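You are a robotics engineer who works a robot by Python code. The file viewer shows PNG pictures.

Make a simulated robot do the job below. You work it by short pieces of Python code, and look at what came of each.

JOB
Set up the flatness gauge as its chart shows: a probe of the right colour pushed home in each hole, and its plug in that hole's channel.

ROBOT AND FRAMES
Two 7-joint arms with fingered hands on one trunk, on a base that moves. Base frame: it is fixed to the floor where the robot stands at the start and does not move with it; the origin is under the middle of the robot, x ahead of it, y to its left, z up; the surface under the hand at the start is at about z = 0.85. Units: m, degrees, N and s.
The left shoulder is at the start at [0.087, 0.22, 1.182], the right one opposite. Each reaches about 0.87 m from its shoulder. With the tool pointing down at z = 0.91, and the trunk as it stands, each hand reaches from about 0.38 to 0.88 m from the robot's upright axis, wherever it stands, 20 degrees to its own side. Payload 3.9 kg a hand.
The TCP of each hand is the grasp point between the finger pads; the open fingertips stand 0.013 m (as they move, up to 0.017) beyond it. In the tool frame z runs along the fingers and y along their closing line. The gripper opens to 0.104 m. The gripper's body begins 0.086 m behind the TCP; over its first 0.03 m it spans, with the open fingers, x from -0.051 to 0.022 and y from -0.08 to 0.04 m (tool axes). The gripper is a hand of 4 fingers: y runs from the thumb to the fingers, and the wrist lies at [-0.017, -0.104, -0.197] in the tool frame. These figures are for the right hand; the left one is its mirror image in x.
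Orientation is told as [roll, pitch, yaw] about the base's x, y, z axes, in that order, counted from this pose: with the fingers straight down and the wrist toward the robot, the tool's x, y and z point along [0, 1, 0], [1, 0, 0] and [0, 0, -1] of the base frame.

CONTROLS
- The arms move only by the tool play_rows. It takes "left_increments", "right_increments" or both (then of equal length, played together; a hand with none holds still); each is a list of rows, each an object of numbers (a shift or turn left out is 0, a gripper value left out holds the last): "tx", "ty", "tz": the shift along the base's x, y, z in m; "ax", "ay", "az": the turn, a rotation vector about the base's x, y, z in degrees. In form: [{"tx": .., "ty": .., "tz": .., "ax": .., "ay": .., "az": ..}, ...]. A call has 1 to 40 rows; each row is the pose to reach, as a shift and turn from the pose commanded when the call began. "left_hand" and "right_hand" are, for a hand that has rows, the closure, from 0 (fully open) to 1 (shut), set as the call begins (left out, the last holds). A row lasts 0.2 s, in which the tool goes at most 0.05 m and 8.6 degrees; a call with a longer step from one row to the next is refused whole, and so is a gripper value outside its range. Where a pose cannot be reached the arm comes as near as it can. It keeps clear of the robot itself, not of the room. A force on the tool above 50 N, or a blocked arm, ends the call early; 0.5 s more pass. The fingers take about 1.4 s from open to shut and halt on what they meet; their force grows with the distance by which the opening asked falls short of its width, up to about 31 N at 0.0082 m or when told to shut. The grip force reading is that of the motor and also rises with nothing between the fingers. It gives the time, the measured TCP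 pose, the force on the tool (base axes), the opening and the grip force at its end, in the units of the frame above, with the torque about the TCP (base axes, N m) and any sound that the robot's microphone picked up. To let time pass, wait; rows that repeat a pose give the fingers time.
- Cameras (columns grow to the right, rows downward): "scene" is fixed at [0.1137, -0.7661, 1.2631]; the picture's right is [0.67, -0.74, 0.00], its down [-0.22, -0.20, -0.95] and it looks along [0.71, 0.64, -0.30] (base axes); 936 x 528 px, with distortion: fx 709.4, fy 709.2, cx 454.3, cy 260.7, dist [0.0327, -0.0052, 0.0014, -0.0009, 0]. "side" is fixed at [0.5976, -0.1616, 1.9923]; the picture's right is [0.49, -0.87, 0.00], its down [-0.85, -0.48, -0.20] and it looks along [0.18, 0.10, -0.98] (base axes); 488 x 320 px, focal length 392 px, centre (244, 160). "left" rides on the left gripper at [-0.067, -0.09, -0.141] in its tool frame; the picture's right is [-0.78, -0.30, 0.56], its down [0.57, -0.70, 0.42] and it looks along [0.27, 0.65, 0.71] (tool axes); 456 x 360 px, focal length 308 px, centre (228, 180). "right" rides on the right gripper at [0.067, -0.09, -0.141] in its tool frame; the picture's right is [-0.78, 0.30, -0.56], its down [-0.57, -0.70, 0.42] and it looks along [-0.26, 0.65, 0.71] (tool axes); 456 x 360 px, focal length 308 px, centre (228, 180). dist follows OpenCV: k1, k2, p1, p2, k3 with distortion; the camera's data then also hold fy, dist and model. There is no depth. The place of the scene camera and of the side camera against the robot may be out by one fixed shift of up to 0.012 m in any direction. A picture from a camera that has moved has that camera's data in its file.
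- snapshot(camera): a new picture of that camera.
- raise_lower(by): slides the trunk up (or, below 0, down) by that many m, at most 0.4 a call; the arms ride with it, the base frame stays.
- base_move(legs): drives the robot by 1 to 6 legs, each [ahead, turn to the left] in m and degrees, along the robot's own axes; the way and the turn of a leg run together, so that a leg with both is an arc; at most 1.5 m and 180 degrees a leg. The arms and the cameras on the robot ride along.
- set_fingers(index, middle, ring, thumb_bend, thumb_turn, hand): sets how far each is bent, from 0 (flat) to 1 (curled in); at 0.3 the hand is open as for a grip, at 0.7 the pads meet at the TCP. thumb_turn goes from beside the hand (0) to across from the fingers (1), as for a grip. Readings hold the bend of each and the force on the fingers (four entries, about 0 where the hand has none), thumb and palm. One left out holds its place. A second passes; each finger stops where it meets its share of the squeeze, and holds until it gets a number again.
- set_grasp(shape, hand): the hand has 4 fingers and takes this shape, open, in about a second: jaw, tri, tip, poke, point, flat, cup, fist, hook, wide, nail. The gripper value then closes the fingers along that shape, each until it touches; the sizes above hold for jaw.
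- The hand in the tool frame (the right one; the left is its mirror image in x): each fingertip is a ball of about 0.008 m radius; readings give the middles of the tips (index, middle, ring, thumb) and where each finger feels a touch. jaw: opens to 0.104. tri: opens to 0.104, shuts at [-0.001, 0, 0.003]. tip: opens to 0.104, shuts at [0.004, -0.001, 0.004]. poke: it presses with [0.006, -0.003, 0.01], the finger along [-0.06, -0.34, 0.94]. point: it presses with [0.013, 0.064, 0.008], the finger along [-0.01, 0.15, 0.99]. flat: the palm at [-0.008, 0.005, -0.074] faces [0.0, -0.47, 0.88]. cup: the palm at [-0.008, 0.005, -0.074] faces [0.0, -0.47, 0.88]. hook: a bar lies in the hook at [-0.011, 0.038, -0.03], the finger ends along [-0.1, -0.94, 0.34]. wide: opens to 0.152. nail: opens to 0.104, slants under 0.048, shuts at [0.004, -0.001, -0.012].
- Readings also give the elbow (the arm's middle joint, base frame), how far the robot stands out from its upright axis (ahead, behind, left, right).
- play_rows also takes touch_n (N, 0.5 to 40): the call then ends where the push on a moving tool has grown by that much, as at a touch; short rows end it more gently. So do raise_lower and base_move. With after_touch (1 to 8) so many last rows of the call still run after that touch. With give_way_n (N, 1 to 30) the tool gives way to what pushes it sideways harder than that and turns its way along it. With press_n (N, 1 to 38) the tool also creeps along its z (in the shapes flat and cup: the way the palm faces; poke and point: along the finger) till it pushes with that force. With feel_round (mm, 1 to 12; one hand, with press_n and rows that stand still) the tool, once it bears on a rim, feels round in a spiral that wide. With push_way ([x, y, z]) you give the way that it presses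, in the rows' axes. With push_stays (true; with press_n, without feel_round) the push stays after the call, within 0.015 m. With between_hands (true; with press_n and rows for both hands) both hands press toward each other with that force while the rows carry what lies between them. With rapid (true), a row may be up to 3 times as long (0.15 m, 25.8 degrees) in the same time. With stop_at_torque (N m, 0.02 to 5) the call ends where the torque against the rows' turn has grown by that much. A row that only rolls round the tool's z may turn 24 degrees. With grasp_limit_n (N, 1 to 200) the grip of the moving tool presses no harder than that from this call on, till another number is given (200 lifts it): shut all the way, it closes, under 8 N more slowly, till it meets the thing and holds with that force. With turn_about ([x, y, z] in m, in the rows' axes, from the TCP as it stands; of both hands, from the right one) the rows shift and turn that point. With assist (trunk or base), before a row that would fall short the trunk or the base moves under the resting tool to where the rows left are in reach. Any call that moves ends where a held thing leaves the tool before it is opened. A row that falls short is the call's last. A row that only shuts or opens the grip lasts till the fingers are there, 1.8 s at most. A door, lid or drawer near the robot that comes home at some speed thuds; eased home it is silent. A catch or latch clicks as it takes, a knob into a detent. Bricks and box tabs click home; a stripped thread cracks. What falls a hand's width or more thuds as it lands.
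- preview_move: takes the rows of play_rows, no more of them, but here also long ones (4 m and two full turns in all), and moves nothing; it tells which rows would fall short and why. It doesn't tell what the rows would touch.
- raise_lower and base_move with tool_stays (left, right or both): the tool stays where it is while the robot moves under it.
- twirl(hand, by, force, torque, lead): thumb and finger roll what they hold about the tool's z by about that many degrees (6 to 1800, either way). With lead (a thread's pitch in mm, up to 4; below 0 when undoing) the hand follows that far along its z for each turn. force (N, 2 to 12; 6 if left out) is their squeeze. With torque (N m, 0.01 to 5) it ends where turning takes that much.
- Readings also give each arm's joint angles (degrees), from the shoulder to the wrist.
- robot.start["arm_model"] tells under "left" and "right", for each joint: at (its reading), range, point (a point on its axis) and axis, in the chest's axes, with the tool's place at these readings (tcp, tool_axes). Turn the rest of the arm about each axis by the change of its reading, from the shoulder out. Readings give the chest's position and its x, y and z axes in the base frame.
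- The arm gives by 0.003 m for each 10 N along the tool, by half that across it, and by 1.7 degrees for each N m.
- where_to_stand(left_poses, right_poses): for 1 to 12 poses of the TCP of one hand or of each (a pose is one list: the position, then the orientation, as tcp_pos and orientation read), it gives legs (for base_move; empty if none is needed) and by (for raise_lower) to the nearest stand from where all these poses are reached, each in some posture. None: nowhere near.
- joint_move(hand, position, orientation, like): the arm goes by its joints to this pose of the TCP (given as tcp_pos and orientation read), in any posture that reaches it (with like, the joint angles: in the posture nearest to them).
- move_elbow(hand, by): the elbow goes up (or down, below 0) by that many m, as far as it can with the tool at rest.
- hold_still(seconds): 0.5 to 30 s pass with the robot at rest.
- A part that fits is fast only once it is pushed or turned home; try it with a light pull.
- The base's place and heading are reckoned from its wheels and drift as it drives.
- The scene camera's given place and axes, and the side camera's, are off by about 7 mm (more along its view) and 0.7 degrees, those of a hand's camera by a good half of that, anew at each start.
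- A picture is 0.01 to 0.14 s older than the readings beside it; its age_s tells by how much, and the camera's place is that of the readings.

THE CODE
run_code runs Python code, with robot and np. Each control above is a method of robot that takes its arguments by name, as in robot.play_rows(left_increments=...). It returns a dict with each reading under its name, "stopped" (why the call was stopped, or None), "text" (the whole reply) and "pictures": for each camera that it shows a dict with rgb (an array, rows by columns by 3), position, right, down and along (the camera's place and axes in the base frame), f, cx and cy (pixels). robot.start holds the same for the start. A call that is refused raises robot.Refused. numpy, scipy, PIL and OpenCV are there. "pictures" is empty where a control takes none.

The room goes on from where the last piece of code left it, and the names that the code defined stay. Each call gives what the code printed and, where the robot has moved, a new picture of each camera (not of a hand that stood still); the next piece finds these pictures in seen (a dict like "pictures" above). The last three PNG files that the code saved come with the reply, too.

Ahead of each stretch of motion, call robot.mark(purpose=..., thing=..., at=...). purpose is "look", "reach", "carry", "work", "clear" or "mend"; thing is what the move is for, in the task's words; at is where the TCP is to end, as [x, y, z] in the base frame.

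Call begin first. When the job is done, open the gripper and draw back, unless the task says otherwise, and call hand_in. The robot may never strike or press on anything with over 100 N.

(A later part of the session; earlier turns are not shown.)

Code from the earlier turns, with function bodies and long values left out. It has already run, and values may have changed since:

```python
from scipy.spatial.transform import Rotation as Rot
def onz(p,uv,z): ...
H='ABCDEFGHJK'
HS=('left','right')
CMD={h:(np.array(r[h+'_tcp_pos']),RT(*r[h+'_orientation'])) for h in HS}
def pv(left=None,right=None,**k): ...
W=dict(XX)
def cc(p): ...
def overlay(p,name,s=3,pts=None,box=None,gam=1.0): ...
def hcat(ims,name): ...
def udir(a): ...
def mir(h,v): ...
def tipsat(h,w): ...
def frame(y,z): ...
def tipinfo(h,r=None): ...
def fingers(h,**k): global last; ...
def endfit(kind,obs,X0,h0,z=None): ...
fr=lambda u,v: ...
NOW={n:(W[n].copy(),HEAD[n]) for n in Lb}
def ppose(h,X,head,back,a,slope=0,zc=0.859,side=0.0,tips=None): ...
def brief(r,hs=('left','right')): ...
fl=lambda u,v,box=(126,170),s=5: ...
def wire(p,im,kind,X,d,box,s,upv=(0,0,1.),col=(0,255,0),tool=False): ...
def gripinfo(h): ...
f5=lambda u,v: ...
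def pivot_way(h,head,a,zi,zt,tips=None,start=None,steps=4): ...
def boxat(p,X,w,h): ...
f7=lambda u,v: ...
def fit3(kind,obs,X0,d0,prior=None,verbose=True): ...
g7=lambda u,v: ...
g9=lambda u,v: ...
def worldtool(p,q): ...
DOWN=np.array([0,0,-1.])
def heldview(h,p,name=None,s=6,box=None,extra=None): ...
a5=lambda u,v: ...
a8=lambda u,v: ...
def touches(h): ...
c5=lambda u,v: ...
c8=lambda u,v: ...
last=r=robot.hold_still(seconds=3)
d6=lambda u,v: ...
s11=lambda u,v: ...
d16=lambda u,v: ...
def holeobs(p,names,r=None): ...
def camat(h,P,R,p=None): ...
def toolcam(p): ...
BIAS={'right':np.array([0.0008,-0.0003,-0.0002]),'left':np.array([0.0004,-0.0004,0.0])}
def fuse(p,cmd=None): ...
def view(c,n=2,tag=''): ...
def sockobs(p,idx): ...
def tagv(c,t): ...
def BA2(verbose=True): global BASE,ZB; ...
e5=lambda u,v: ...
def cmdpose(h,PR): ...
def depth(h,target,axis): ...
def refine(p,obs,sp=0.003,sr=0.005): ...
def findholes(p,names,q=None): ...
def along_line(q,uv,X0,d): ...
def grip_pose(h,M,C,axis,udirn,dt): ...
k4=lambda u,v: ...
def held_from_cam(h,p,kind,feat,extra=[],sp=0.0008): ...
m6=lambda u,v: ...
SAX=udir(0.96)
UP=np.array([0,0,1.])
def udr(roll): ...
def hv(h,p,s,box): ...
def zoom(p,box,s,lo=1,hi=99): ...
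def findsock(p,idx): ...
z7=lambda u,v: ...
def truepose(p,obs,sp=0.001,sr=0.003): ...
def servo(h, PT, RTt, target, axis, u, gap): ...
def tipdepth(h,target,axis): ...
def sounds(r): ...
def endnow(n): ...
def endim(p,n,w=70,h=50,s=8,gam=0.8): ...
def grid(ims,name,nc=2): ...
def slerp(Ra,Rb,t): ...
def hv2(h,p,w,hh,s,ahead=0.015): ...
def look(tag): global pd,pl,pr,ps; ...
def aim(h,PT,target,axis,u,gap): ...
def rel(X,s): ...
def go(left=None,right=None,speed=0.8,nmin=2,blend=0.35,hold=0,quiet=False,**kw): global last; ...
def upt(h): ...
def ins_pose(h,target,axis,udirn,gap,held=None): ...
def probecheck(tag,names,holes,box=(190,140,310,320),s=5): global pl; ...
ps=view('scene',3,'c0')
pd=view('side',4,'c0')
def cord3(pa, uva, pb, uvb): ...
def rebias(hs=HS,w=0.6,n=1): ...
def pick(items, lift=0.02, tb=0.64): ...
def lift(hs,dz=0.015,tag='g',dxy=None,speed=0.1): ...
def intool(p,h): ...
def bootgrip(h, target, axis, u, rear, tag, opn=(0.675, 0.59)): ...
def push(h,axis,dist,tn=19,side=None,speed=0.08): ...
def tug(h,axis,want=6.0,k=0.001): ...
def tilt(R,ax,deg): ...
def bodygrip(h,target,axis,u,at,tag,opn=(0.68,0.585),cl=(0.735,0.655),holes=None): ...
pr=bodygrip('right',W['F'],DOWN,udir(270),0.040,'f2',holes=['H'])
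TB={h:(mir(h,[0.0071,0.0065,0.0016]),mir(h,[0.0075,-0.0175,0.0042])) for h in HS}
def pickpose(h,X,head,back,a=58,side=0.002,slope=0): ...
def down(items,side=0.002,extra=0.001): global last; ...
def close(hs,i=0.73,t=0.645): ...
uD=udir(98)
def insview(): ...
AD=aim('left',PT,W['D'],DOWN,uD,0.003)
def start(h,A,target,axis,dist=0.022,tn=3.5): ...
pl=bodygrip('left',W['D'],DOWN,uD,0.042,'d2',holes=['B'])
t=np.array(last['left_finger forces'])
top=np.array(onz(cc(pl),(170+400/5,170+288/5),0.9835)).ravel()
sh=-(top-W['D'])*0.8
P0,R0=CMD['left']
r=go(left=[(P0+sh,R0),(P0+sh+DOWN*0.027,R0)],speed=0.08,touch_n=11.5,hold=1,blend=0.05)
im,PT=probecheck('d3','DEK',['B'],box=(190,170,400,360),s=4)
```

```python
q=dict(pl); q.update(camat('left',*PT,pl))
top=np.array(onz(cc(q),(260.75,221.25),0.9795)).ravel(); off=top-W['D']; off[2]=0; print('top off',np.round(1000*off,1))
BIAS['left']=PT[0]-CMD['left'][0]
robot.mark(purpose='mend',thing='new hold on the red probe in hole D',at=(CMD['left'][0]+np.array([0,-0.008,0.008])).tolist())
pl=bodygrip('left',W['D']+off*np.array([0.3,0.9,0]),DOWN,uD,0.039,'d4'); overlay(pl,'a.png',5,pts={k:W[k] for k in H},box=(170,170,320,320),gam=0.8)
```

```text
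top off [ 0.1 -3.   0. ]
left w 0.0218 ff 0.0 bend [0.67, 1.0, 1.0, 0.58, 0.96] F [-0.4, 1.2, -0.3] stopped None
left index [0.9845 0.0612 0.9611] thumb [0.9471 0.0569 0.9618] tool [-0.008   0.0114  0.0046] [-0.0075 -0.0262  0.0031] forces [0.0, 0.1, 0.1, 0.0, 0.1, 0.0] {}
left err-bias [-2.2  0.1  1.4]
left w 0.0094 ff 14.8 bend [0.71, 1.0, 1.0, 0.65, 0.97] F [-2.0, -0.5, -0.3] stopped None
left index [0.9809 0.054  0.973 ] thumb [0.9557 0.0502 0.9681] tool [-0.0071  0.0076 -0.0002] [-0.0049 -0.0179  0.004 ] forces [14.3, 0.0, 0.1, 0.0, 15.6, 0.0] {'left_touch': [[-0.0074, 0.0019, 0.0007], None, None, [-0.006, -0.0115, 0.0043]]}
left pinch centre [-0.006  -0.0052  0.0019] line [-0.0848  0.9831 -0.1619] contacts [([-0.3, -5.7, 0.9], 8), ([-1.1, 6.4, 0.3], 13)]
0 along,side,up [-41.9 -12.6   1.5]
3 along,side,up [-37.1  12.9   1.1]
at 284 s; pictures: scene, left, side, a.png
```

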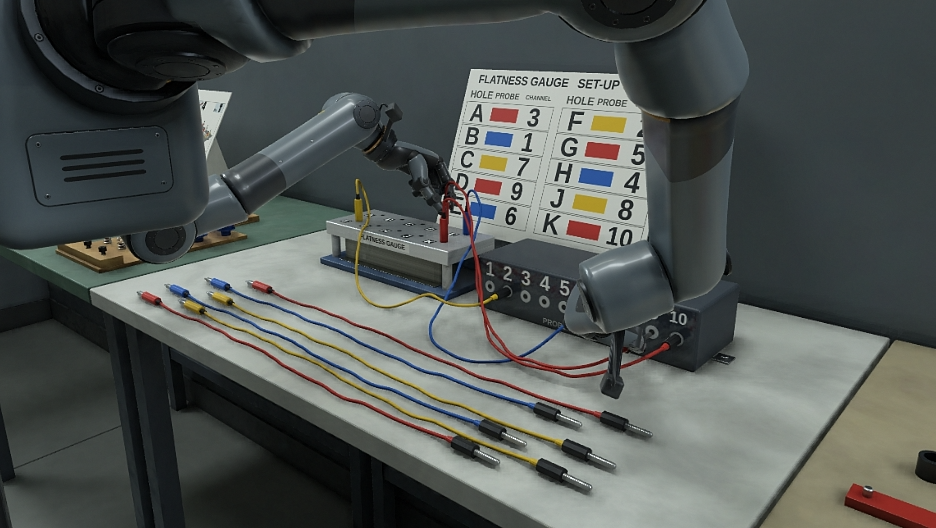

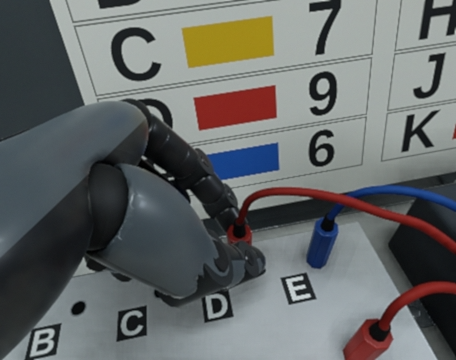

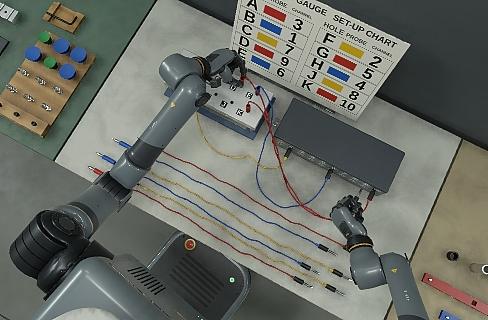

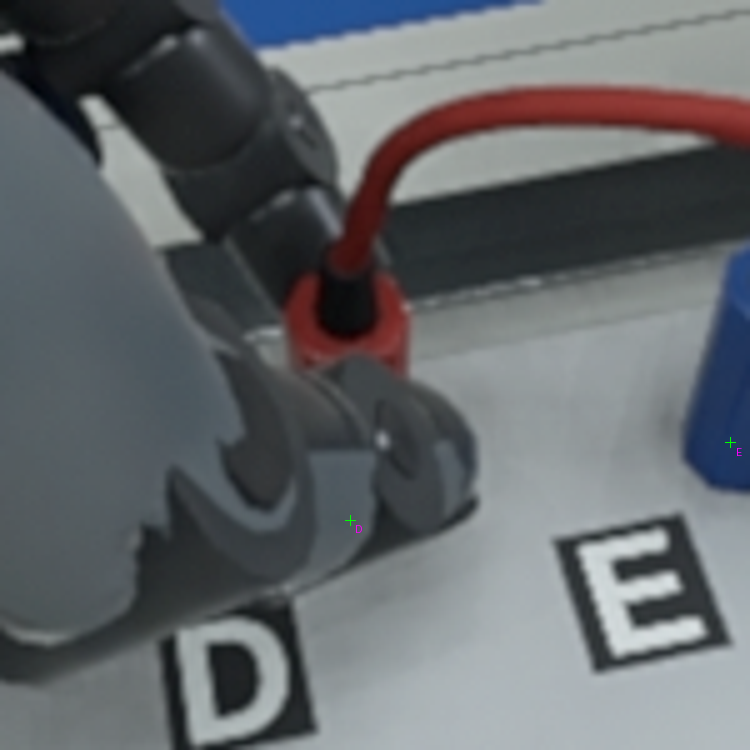

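```python
robot.mark(purpose='work',thing='red probe home in hole D',at=(CMD['left'][0]-UP*0.011).tolist())
r=push('left',DOWN,0.024,tn=12.5,side=np.array([-0.001,0.0012,0]))
im,PT=probecheck('d5','DEK',['B'],box=(190,170,400,360),s=4); im.save('a.png')
```

```text
t 285.6 stopped: stopped in row 8 (left hand): the force on the tool changed by as much as was asked; the commanded pose now lies on the row's line, as far along as the tool got
left tcp [0.9743, 0.0602, 0.9593] [-32.5, -0.4, 7.9] F [2.0, 0.0, 3.3] T [-0.03, 0.05, 0.03] w 0.0106 ff 6.7 q [15, 14, 2, 101, 24, -69, 36]
  | heard: snap
[7.7, 0.0, 0.0, 0.1, 5.6, 0.1] cmd [-1.   1.2 -8.4] moved [ 1.7  1.4 -9.7]
left pinch centre [-0.0068 -0.0077  0.0032] line [-0.0387  0.9953 -0.0891] contacts [([0.2, -4.5, -0.3], 9), ([0.3, 6.6, -0.3], 5)]
refine [-0.2 -0.4  0.1  0.8 -0.2  0.5] res 0.1
true-cmd [ 4.6 -2.6  0.4]
0 [10.8  0.3 31.7]
3 [-14.6  -3.6  29.1]
at 286 s; pictures: scene, left, side, a.png
```

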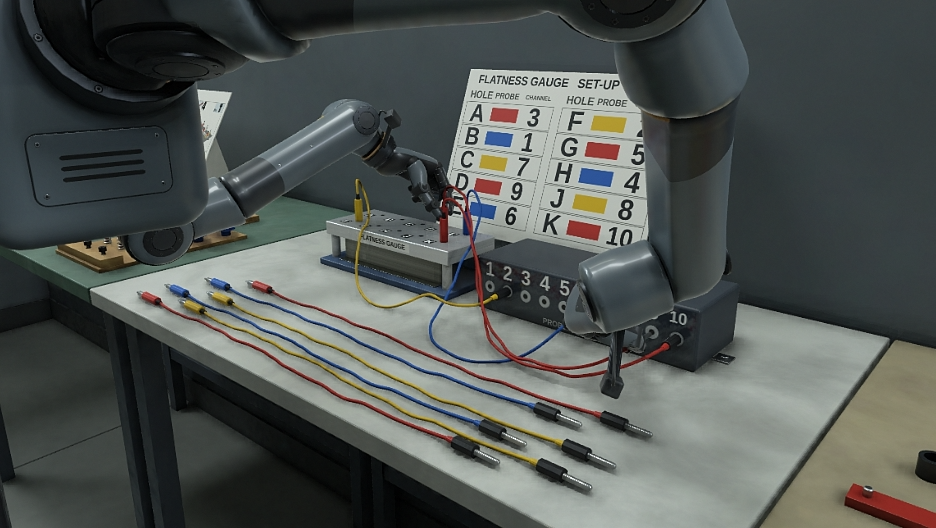

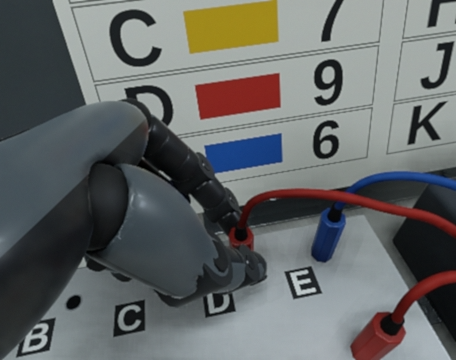

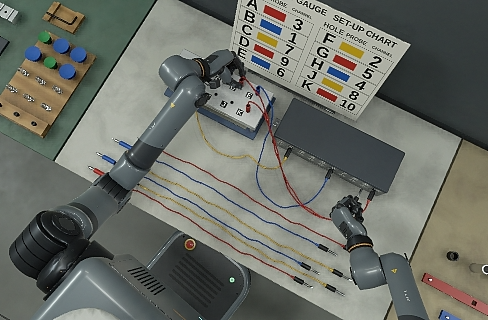

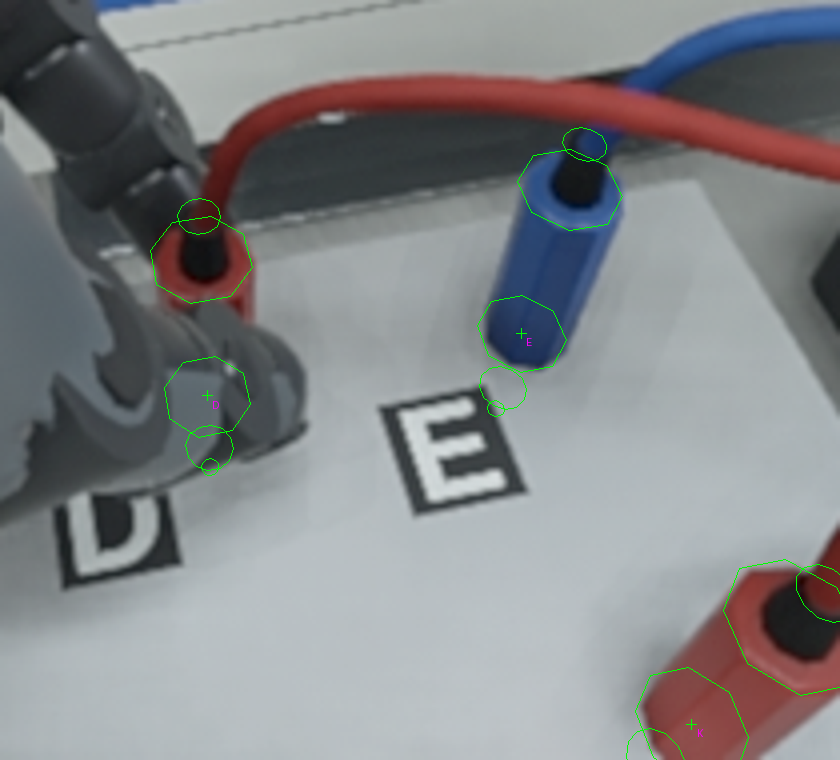

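```python
robot.mark(purpose='work',thing='light pull on the red probe in hole D',at=(CMD['left'][0]+UP*0.007).tolist())
r=tug('left',DOWN,want=6,k=0.001)
robot.mark(purpose='clear',thing='red probe in hole D',at=CMD['left'][0].tolist())
fingers('left',index=0.68,thumb_bend=0.58,thumb_turn=0.945); rebias(('left',),0.8); rebias(('right',),0.7); gripinfo('right'); print(last['right_grip_width'])
im,PT=probecheck('d6','DEK',['B'],box=(190,170,400,360),s=3); look('d7')
hcat([im,hv2('right',pr,110,110,5,0.025),hv2('right',ps,45,45,11,0.03)],'a.png'); zoom(ps,(618,318,668,358),16).save('b.png')
A9=aim('right',pr['pose'],W['s9'],SAX,udr(-5),0.003)
```

```text
t 286.9 stopped: None
left tcp [0.9741, 0.0609, 0.9628] [-31.7, 0.1, 7.9] F [-3.4, -1.0, -2.4] T [0.04, -0.05, -0.04] w 0.0098 ff 11.8 q [16, 14, 1, 102, 23, -70, 36]
mean [-2.37, -0.79, -2.36] [10.2, 0.0, 0.0, 0.0, 12.5, 0.0] cmd [1.2 0.  9.3] moved [-0.2  0.7  3.5]
left pinch centre [-0.0063 -0.0058  0.0029] line [-0.032   0.9988 -0.036 ] contacts [([-0.4, -5.8, -0.5], 9), ([0.6, 6.4, 0.5], 10)]
left w 0.0221 ff 0.0 bend [0.68, 1.0, 1.0, 0.6, 0.95] F [-0.1, -0.3, -0.5] stopped None
left index [0.9864 0.0527 0.967 ] thumb [0.9489 0.0479 0.9671] tool [-0.0083  0.0101  0.0043] [-0.008  -0.0277  0.0039] forces [0.0, 0.0, 0.0, 0.1, 0.0, 0.0] {}
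left err-bias [ 1.3 -0.1 -2.4]
right err-bias [0.3 0.3 0.3]
right pinch centre [ 0.0073 -0.0057  0.0014] line [ 0.013   0.9988 -0.0476] contacts [([0.2, -4.0, 2.3], 27), ([0.2, 6.4, 0.6], 8)]
0.0078
refine [-0.1  0.1 -0.1 -0.3 -0.3 -0. ] res 0.0
true-cmd [ 4.3 -2.8 -2.1]
0 [16.8 -1.3 37. ]
3 [-20.7  -6.1  37.2]
right tip gap 8.5 off [ 0.  -1.4  0.5] axis err 2.6 move [ 5.5 -0.2  0.4] true-cmd [ 6.2 -1.   3.6]
at 288 s; pictures: scene, left, side, a.png, b.png
```

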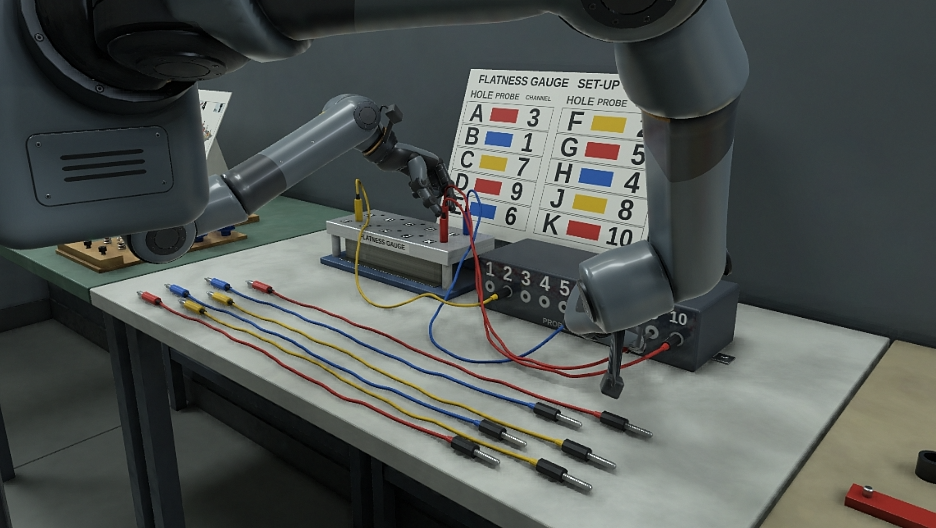

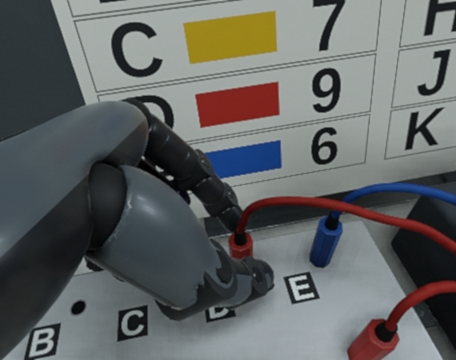

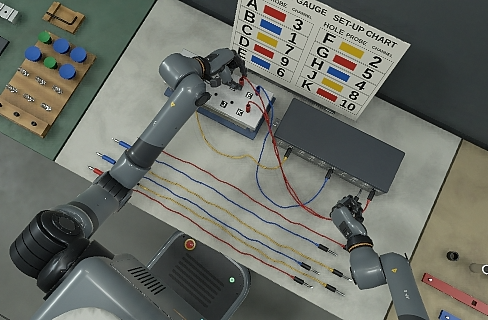

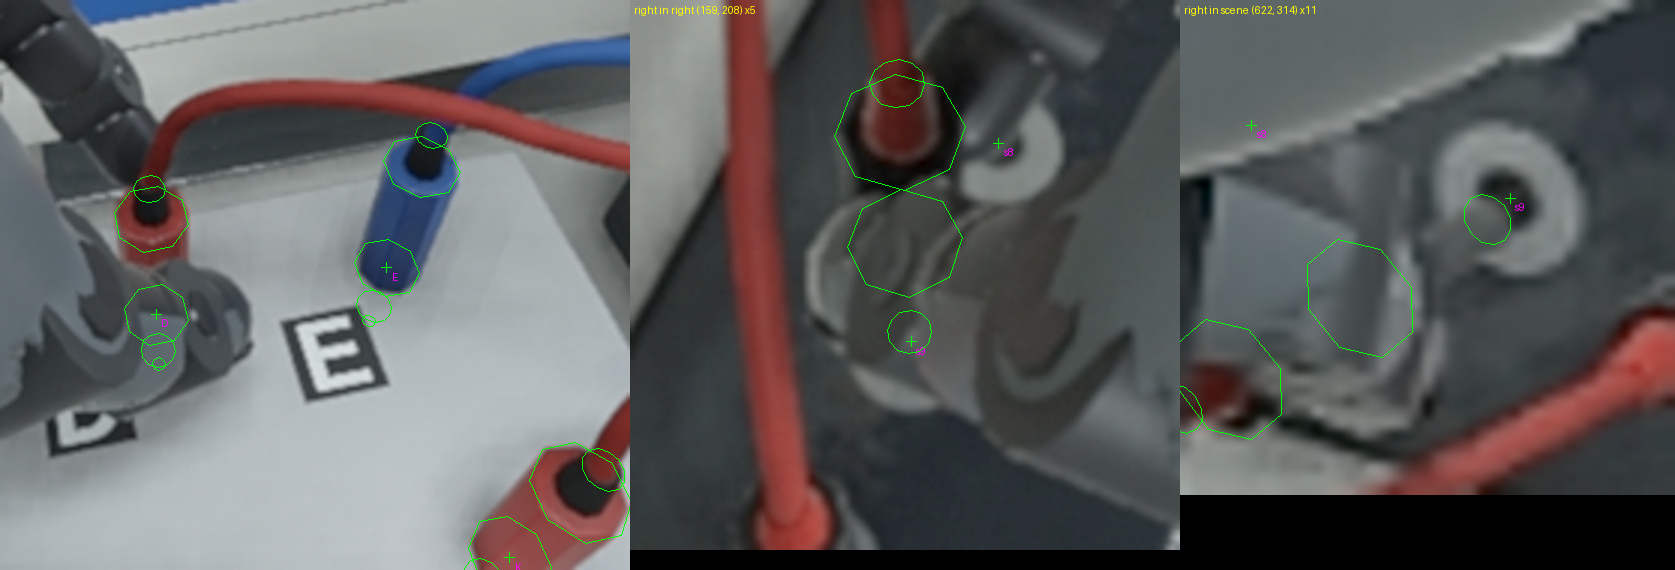

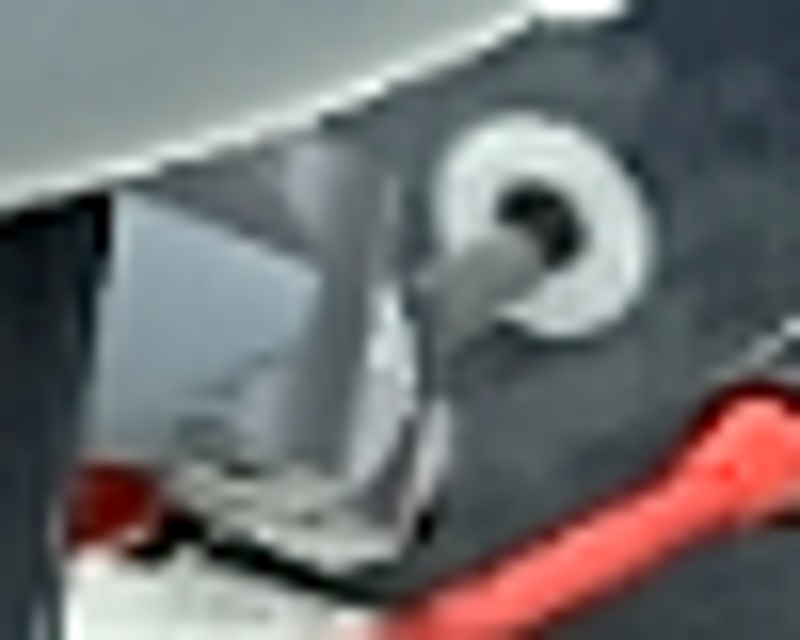

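```python
robot.mark(purpose='work',thing='red plug into channel 9',at=(A9[0]+SAX*0.031).tolist())
r=start('right',A9,W['s9'],SAX,dist=0.027,tn=8)
look('s9a'); hcat([hv2('right',pr,110,110,6,0.02),hv2('right',ps,50,50,11,0.01),hv2('right',pd,30,30,14,0.02)],'a.png')
```

```text
t 290.6 stopped: stopped in row 8 (right hand): the force on the tool changed by as much as was asked; the commanded pose now lies on the row's line, as far along as the tool got
right tcp [0.8583, -0.3803, 0.9005] [-56.4, 5.3, 86.6] F [-2.0, -0.9, 0.3] T [0.01, 0.03, 0.04] w 0.0076 ff 15.2 q [87, 66, -128, 88, -118, -26, 141]
tip in by 16.1 mm, off [-0.   1.7  0.4]
[14.1, 0.0, 0.1, 0.1, 16.2, 0.1]
right pinch centre [ 0.0073 -0.0057  0.0014] line [ 0.013   0.9988 -0.0476] contacts [([1.5, -3.5, 1.9], 33), ([0.9, 5.9, 1.1], 15)]
at 291 s; pictures: scene, right, side, a.png
```

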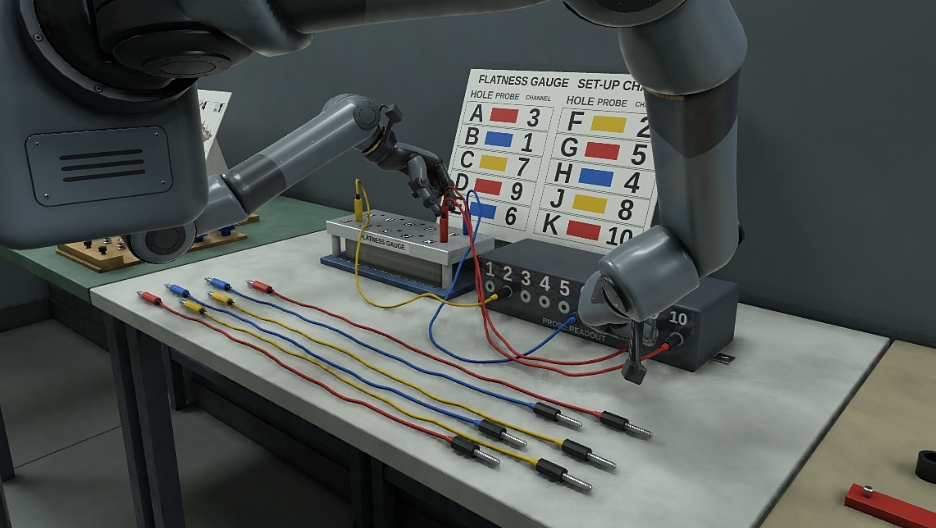

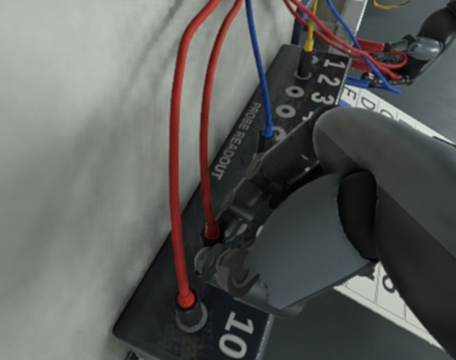

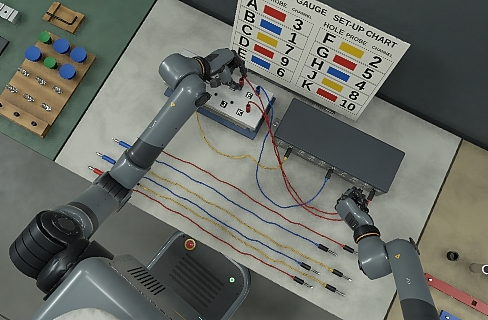

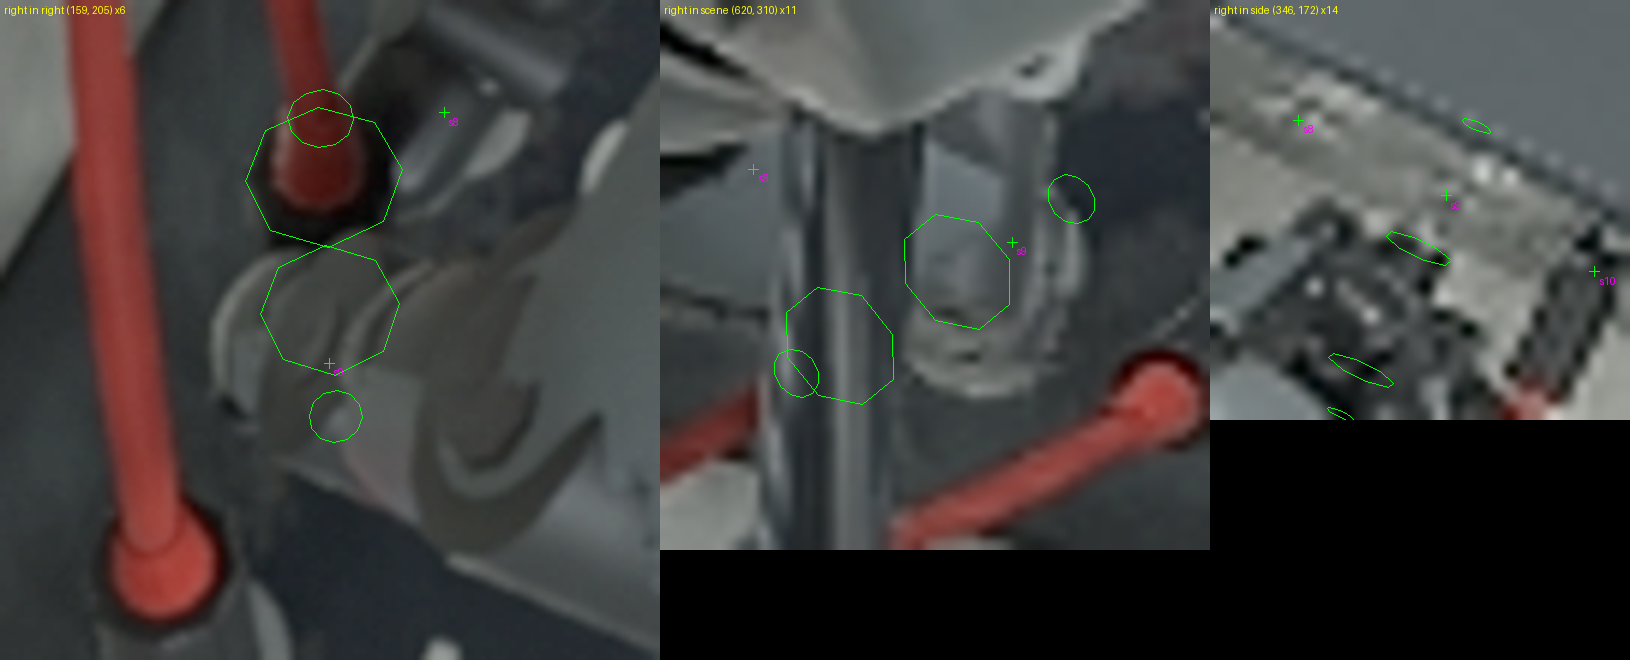

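```python
MB={h:mir(h,[0.0068,-0.003,0.002]) for h in HS}
pr=bootgrip('right',W['s9'],SAX,udr(-5),0.0405,'s9b',opn=(0.68,0.61)); overlay(pr,'a.png',6,pts={k:W[k] for k in ('s8','s9','s10')},box=(150,190,270,320),gam=0.6)
t=last['right_finger forces']; print(last['right_wrist_force'])
if min(t[0],t[4])>6 and last['right_grip_width']<0.004: r=push('right',SAX,0.028,tn=19)
```

```text
right w 0.0117 ff 2.8 bend [0.68, 1.0, 1.0, 0.6, 0.97] F [2.4, -4.4, 0.3] stopped None
right index [ 0.8591 -0.3716  0.8896] thumb [ 0.8559 -0.3981  0.8952] tool [0.008  0.0124 0.0031] [ 0.0062 -0.0146  0.    ] forces [0.9, 0.0, 0.0, 0.1, 5.1, 0.0] {'right_touch': [[0.0084, 0.0048, 0.0039], None, None, [0.0093, -0.009, 0.0004]]}
right err-bias [ 1.8 -0.9 -1. ]
stopped stopped in row 3 (right hand): the held thing left the tool; the commanded pose is now the measured one []
right err-bias [ 0.  0. -0.]
right w 0.0024 ff 9.4 bend [0.72, 1.0, 1.0, 0.69, 0.98] F [-0.4, -0.6, 0.7] stopped None
right index [ 0.8361 -0.3823  0.8901] thumb [ 0.839  -0.3988  0.8902] tool [0.0065 0.0025 0.0007] [ 0.0062 -0.014   0.0038] forces [7.9, 0.0, 0.0, 0.1, 10.5, 0.0] {'right_touch': [[0.0073, -0.0028, 0.0028], None, None, [0.0045, -0.0078, 0.004]]}
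right pinch centre [ 0.0063 -0.0057  0.0022] line [ 0.0179  0.9826 -0.1846] contacts [([0.8, -5.3, 2.1], 14), ([-1.7, 6.2, 0.2], 20)]
0 along,side,up [-49.6   6.8   0.7]
3 along,side,up [-46.9  -9.7  -0.7]
[-0.4, -0.6, 0.7]
t 297.1 stopped: stopped in row 10 (right hand): the force on the tool changed by as much as was asked; the commanded pose now lies on the row's line, as far along as the tool got
right tcp [0.8512, -0.3833, 0.8958] [-57.6, 5.1, 90.5] F [-7.9, -2.5, 2.7] T [-0.01, 0.05, -0.08] w 0.0024 ff 11.7 q [87, 65, -129, 86, -122, -30, 142]
  | heard: snap
[9.3, 0.1, 0.0, 0.1, 15.0, 0.1] cmd [12.5 -0.3  0.6] moved [12.3  0.9 -0.4]
right pinch centre [ 0.0063 -0.0059  0.0029] line [ 0.0229  0.9661 -0.2572] contacts [([0.4, -4.9, 1.5], 6), ([-1.1, 5.1, 0.5], 24)]
at 297 s; pictures: scene, right, side, a.png
```

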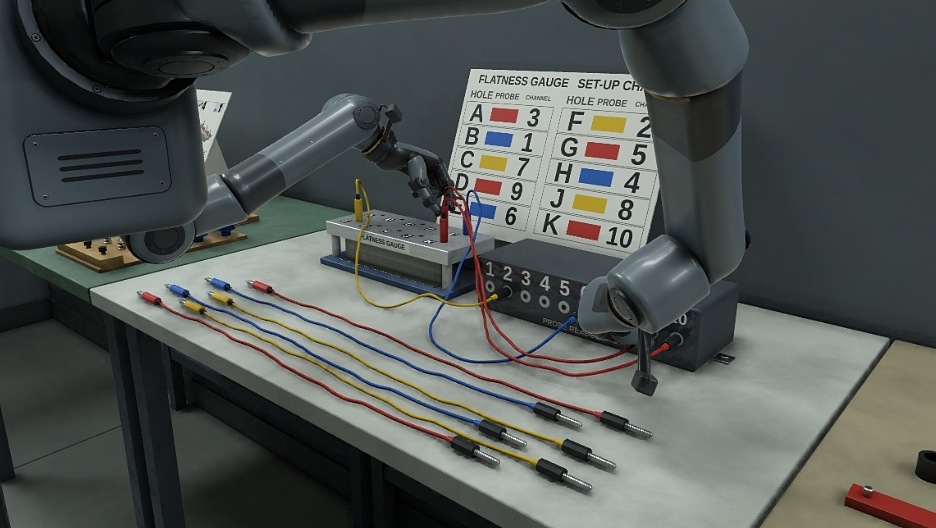

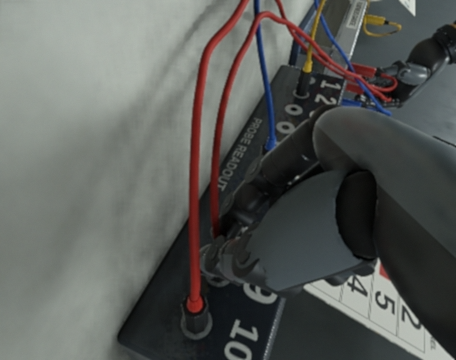

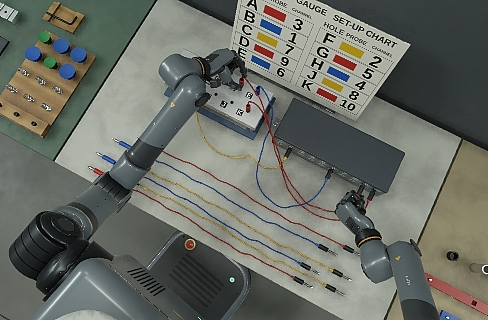

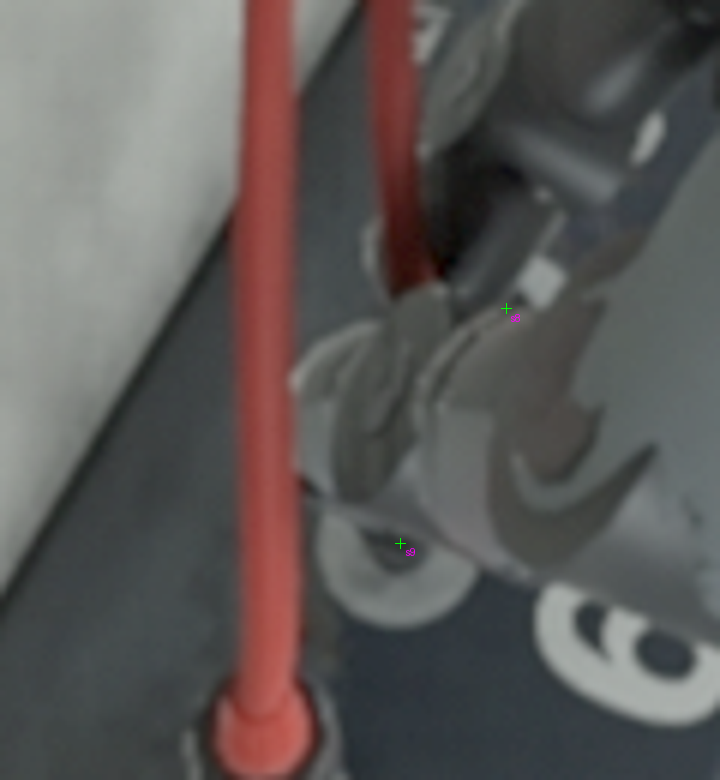

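```python
robot.mark(purpose='work',thing='light pull on the red plug in channel 9',at=(CMD['right'][0]-SAX*0.01).tolist())
r=tug('right',SAX,want=4,k=0.0009)
robot.mark(purpose='clear',thing='red plug in channel 9',at=CMD['right'][0].tolist())
fingers('right',index=0.68,thumb_bend=0.585,thumb_turn=0.945); rebias(('right',),0.9)
look('r9'); box=(150,190,270,340); im=overlay(pr,None,5,pts={k:W[k] for k in ('s8','s9','s10')},box=box,gam=0.6)
for s in ('s9','s10'): wire(pr,im,'plug',W[s]-SAX*0.014,SAX,box,5)
im.save('a.png')
def rowto(h,P,R):
    d=P-CMD[h][0]; rv=np.degrees(Rot.from_matrix(R@CMD[h][1].T).as_rotvec()); return dict(zip(['tx','ty','tz','ax','ay','az'],map(float,np.r_[d,rv])))
for n in ('5','6','7','8','9','10'):
    for h,e,bk in (('left','L',0.01),('right','R',0.006)):
        P,R=pickpose(h,*NOW[n+e],bk); P0,R0=CMD[h]
        mid=(np.array([0.76,(P[1]+P0[1])/2,1.0]),slerp(R0,R,0.5))
        t=robot.preview_move(**{h+'_increments':[rowto(h,*mid),rowto(h,P+UP*0.06,R),rowto(h,P,R)]})['text']
        print(n+e,t.split('\n')[0][:300])
```

```text
t 298.4 stopped: None
right tcp [0.8496, -0.384, 0.8977] [-58.0, 5.0, 90.6] F [8.9, 0.4, -0.3] T [0.0, -0.05, 0.0] w 0.0027 ff 8.8 q [87, 66, -130, 87, -122, -31, 141]
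mean [8.21, -0.07, 0.32] [8.4, 0.1, 0.0, 0.1, 9.8, 0.0] cmd [-10.7  -1.6   1.6] moved [-1.6 -0.7  1.9]
right pinch centre [ 0.0059 -0.0037  0.0025] line [ 0.0464  0.9743 -0.2204] contacts [([0.6, -4.4, 1.2], 10), ([-0.2, 5.8, -0.5], 9)]
right w 0.022 ff 0.0 bend [0.68, 1.0, 1.0, 0.58, 0.95] F [-0.3, 0.1, -0.1] stopped None
right index [ 0.8429 -0.3748  0.8881] thumb [ 0.8423 -0.4126  0.8921] tool [0.0081 0.0112 0.0038] [ 0.008  -0.0268  0.0026] forces [0.0, 0.0, 0.0, 0.1, 0.1, 0.0] {}
right err-bias [ 3.6  0.6 -0.7]
5L every row is in reach
5R every row is in reach
6L every row is in reach
6R every row is in reach
7L every row is in reach
7R every row is in reach
8L every row is in reach
8R every row is in reach
9L every row is in reach
9R every row is in reach
10L every row is in reach
10R every row is in reach
at 299 s; pictures: scene, right, side, a.png
```

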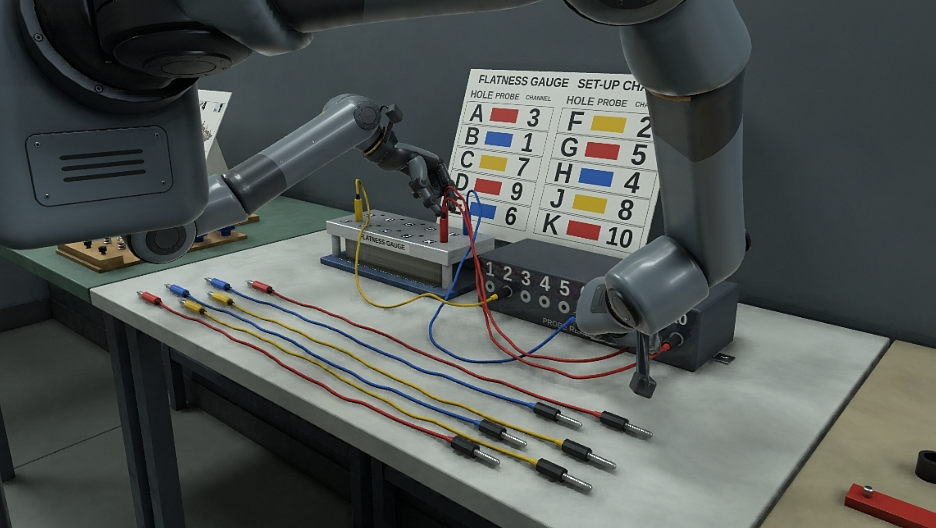

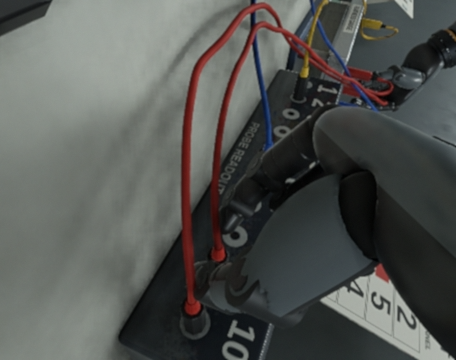

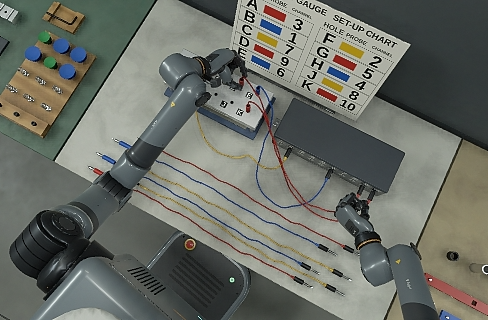

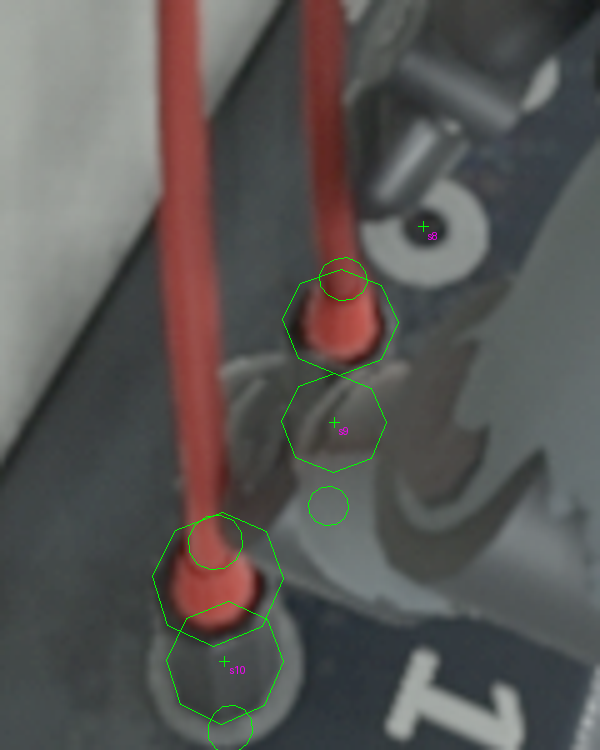

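```python
grid([endim(ps,'7L'),endim(pd,'7L',47,33,12),endim(ps,'7R',90,60,6),endim(pd,'7R',47,33,12)],'a.png')
def pickpose(h,X,head,back,a=58,side=0.0,slope=1): 
    # pinch middle of the open hand (index 0.73, thumb 0.55) over the body
    return cmdpose(h,ppose(h,X,head,back,a,slope=slope,zc=0.859,tips=TB[h],side=side+0.0072))
PL,RL=pickpose('left',*NOW['7L'],0.010); PR_,RR_=pickpose('right',*NOW['7R'],0.006)
for h,(P,R) in (('left',(PL,RL)),('right',(PR_,RR_))):
    for t in ([0.0068,0.0015,0.0003],[0.0075,-0.0295,0.0033]): print(h,P+BIAS[h]+R@mir(h,t))
Pl,Rl=CMD['left']; Pr,Rr=CMD['right']
wl=[(Pl+udir(98)*0.03+UP*0.03,Rl),(np.array([0.88,0.12,1.05]),slerp(Rl,RL,0.12)),(np.array([0.73,0.19,1.01]),slerp(Rl,RL,0.6)),(PL+np.array([0.005,0,0.07]),slerp(Rl,RL,0.97)),(PL+UP*0.03,RL)]
wr=[(Pr-SAX*0.02+UP*0.035,Rr),(np.array([0.75,-0.41,0.97]),slerp(Rr,RR_,0.4)),(PR_+np.array([0.01,0,0.075]),slerp(Rr,RR_,0.95)),(PR_+UP*0.03,RR_)]
pv(left=wl,right=wr,speed=0.8)
```

```text
left [0.6416 0.2025 0.8602]
left [0.6105 0.2013 0.8608]
right [ 0.6516 -0.4302  0.8602]
right [ 0.6204 -0.4305  0.8608]
rows 17
every row is in reach
left fingertips at the last pose, as now bent (base frame): [[0.649, 0.205, 0.885], [0.641, 0.163, 0.934], [0.639, 0.168, 0.953], [0.613, 0.2, 0.889]]
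right fingertips at the last pose, as now bent (base frame): [[0.661, -0.432, 0.885], [0.65, -0.391, 0.934], [0.649, -0.397, 0.953], [0.625, -0.429, 0.889]]
at 299 s; pictures: scene, side, a.png
```

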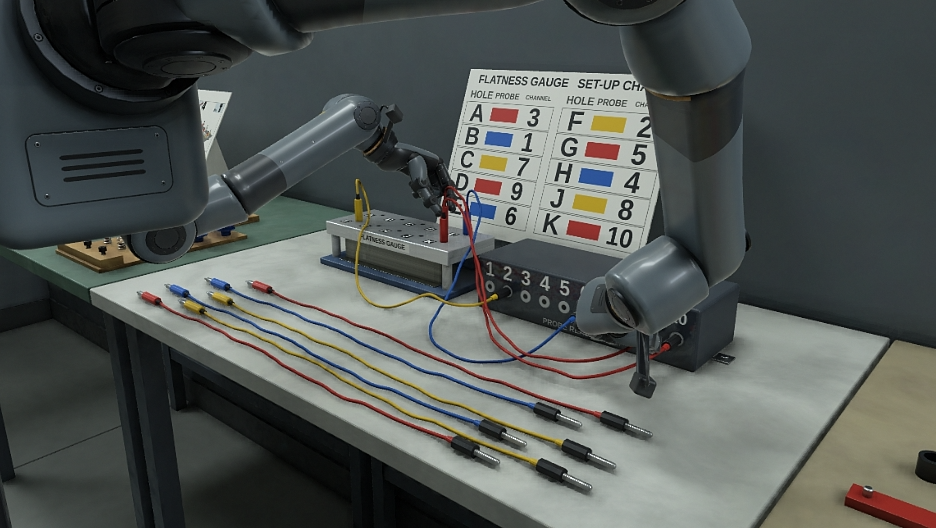

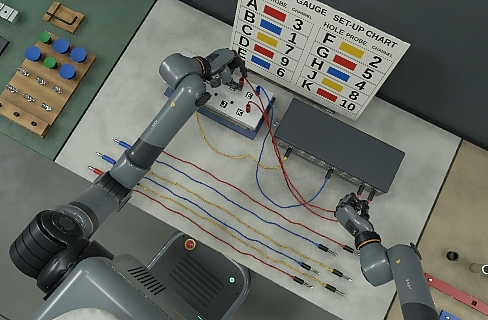

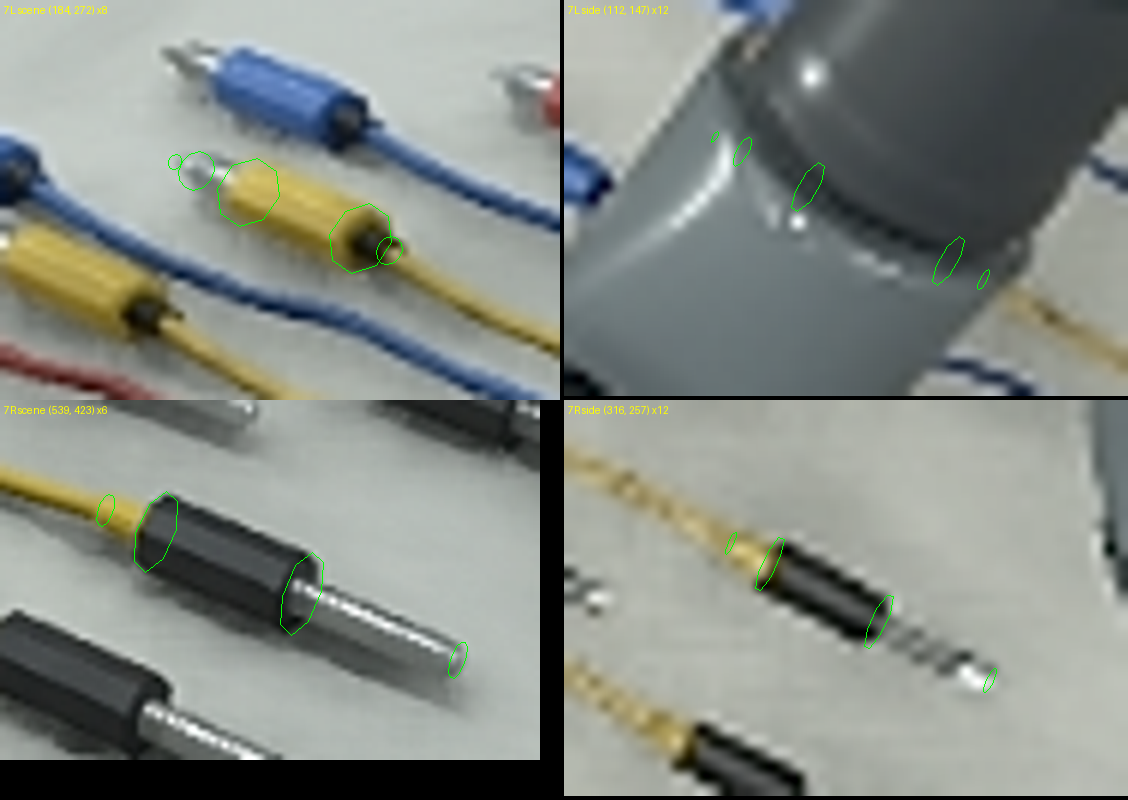

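```python
robot.mark(purpose='clear',thing='red probe in D and red plug in channel 9',at=wl[0][0].tolist())
go(left=wl[:1],right=wr[:1],speed=0.5,quiet=True)
robot.mark(purpose='reach',thing='second yellow lead: probe (left hand) and plug (right hand)',at=PL.tolist())
r=go(left=wl[1:],right=wr[1:],speed=0.8)
OPEN=dict(index=0.73,thumb_bend=0.55,thumb_turn=0.945)
for h in HS: fingers(h,**OPEN)
rebias(); look('h7')
grid([endim(pl,'7L',150,120,5,0.7),endim(pr,'7R',150,120,5,0.7)],'a.png')
```

```text
t 304.8 stopped: None
left tcp [0.6401, 0.2048, 0.894] [58.2, 5.4, 6.1] F [0.2, -0.3, -0.2] T [0.01, -0.02, 0.0] w 0.0221 ff 0.0 q [-27, 24, -37, 123, -58, -99, 25]
right tcp [0.6511, -0.4324, 0.8946] [-57.6, 5.2, -3.1] F [-0.7, 0.4, 0.7] T [0.01, -0.01, 0.0] w 0.0215 ff 0.1 q [61, 65, -117, 129, 4, -104, 75]
left w 0.0158 ff 0.3 bend [0.73, 1.0, 1.0, 0.6, 0.95] F [-0.3, 0.0, -0.7] stopped None
left index [0.6417 0.2006 0.8883] thumb [0.6111 0.2    0.8889] tool [-0.007   0.0016 -0.0004] [-0.0075 -0.0288  0.0031] forces [0.0, 0.0, 0.1, 0.1, 0.1, 0.0] {}
right w 0.0152 ff 0.0 bend [0.73, 1.0, 1.0, 0.6, 0.95] F [-0.7, 0.1, -0.4] stopped None
right index [ 0.6511 -0.4284  0.8882] thumb [ 0.6211 -0.4291  0.8885] tool [ 0.0079  0.0003 -0.0002] [ 0.0086 -0.0295  0.003 ] forces [0.0, 0.1, 0.0, 0.1, 0.1, 0.0] {}
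left err-bias [-0.1 -1.2 -2. ]
right err-bias [ 0.7  0.7 -1.4]
at 307 s; pictures: scene, right, left, side, a.png
```

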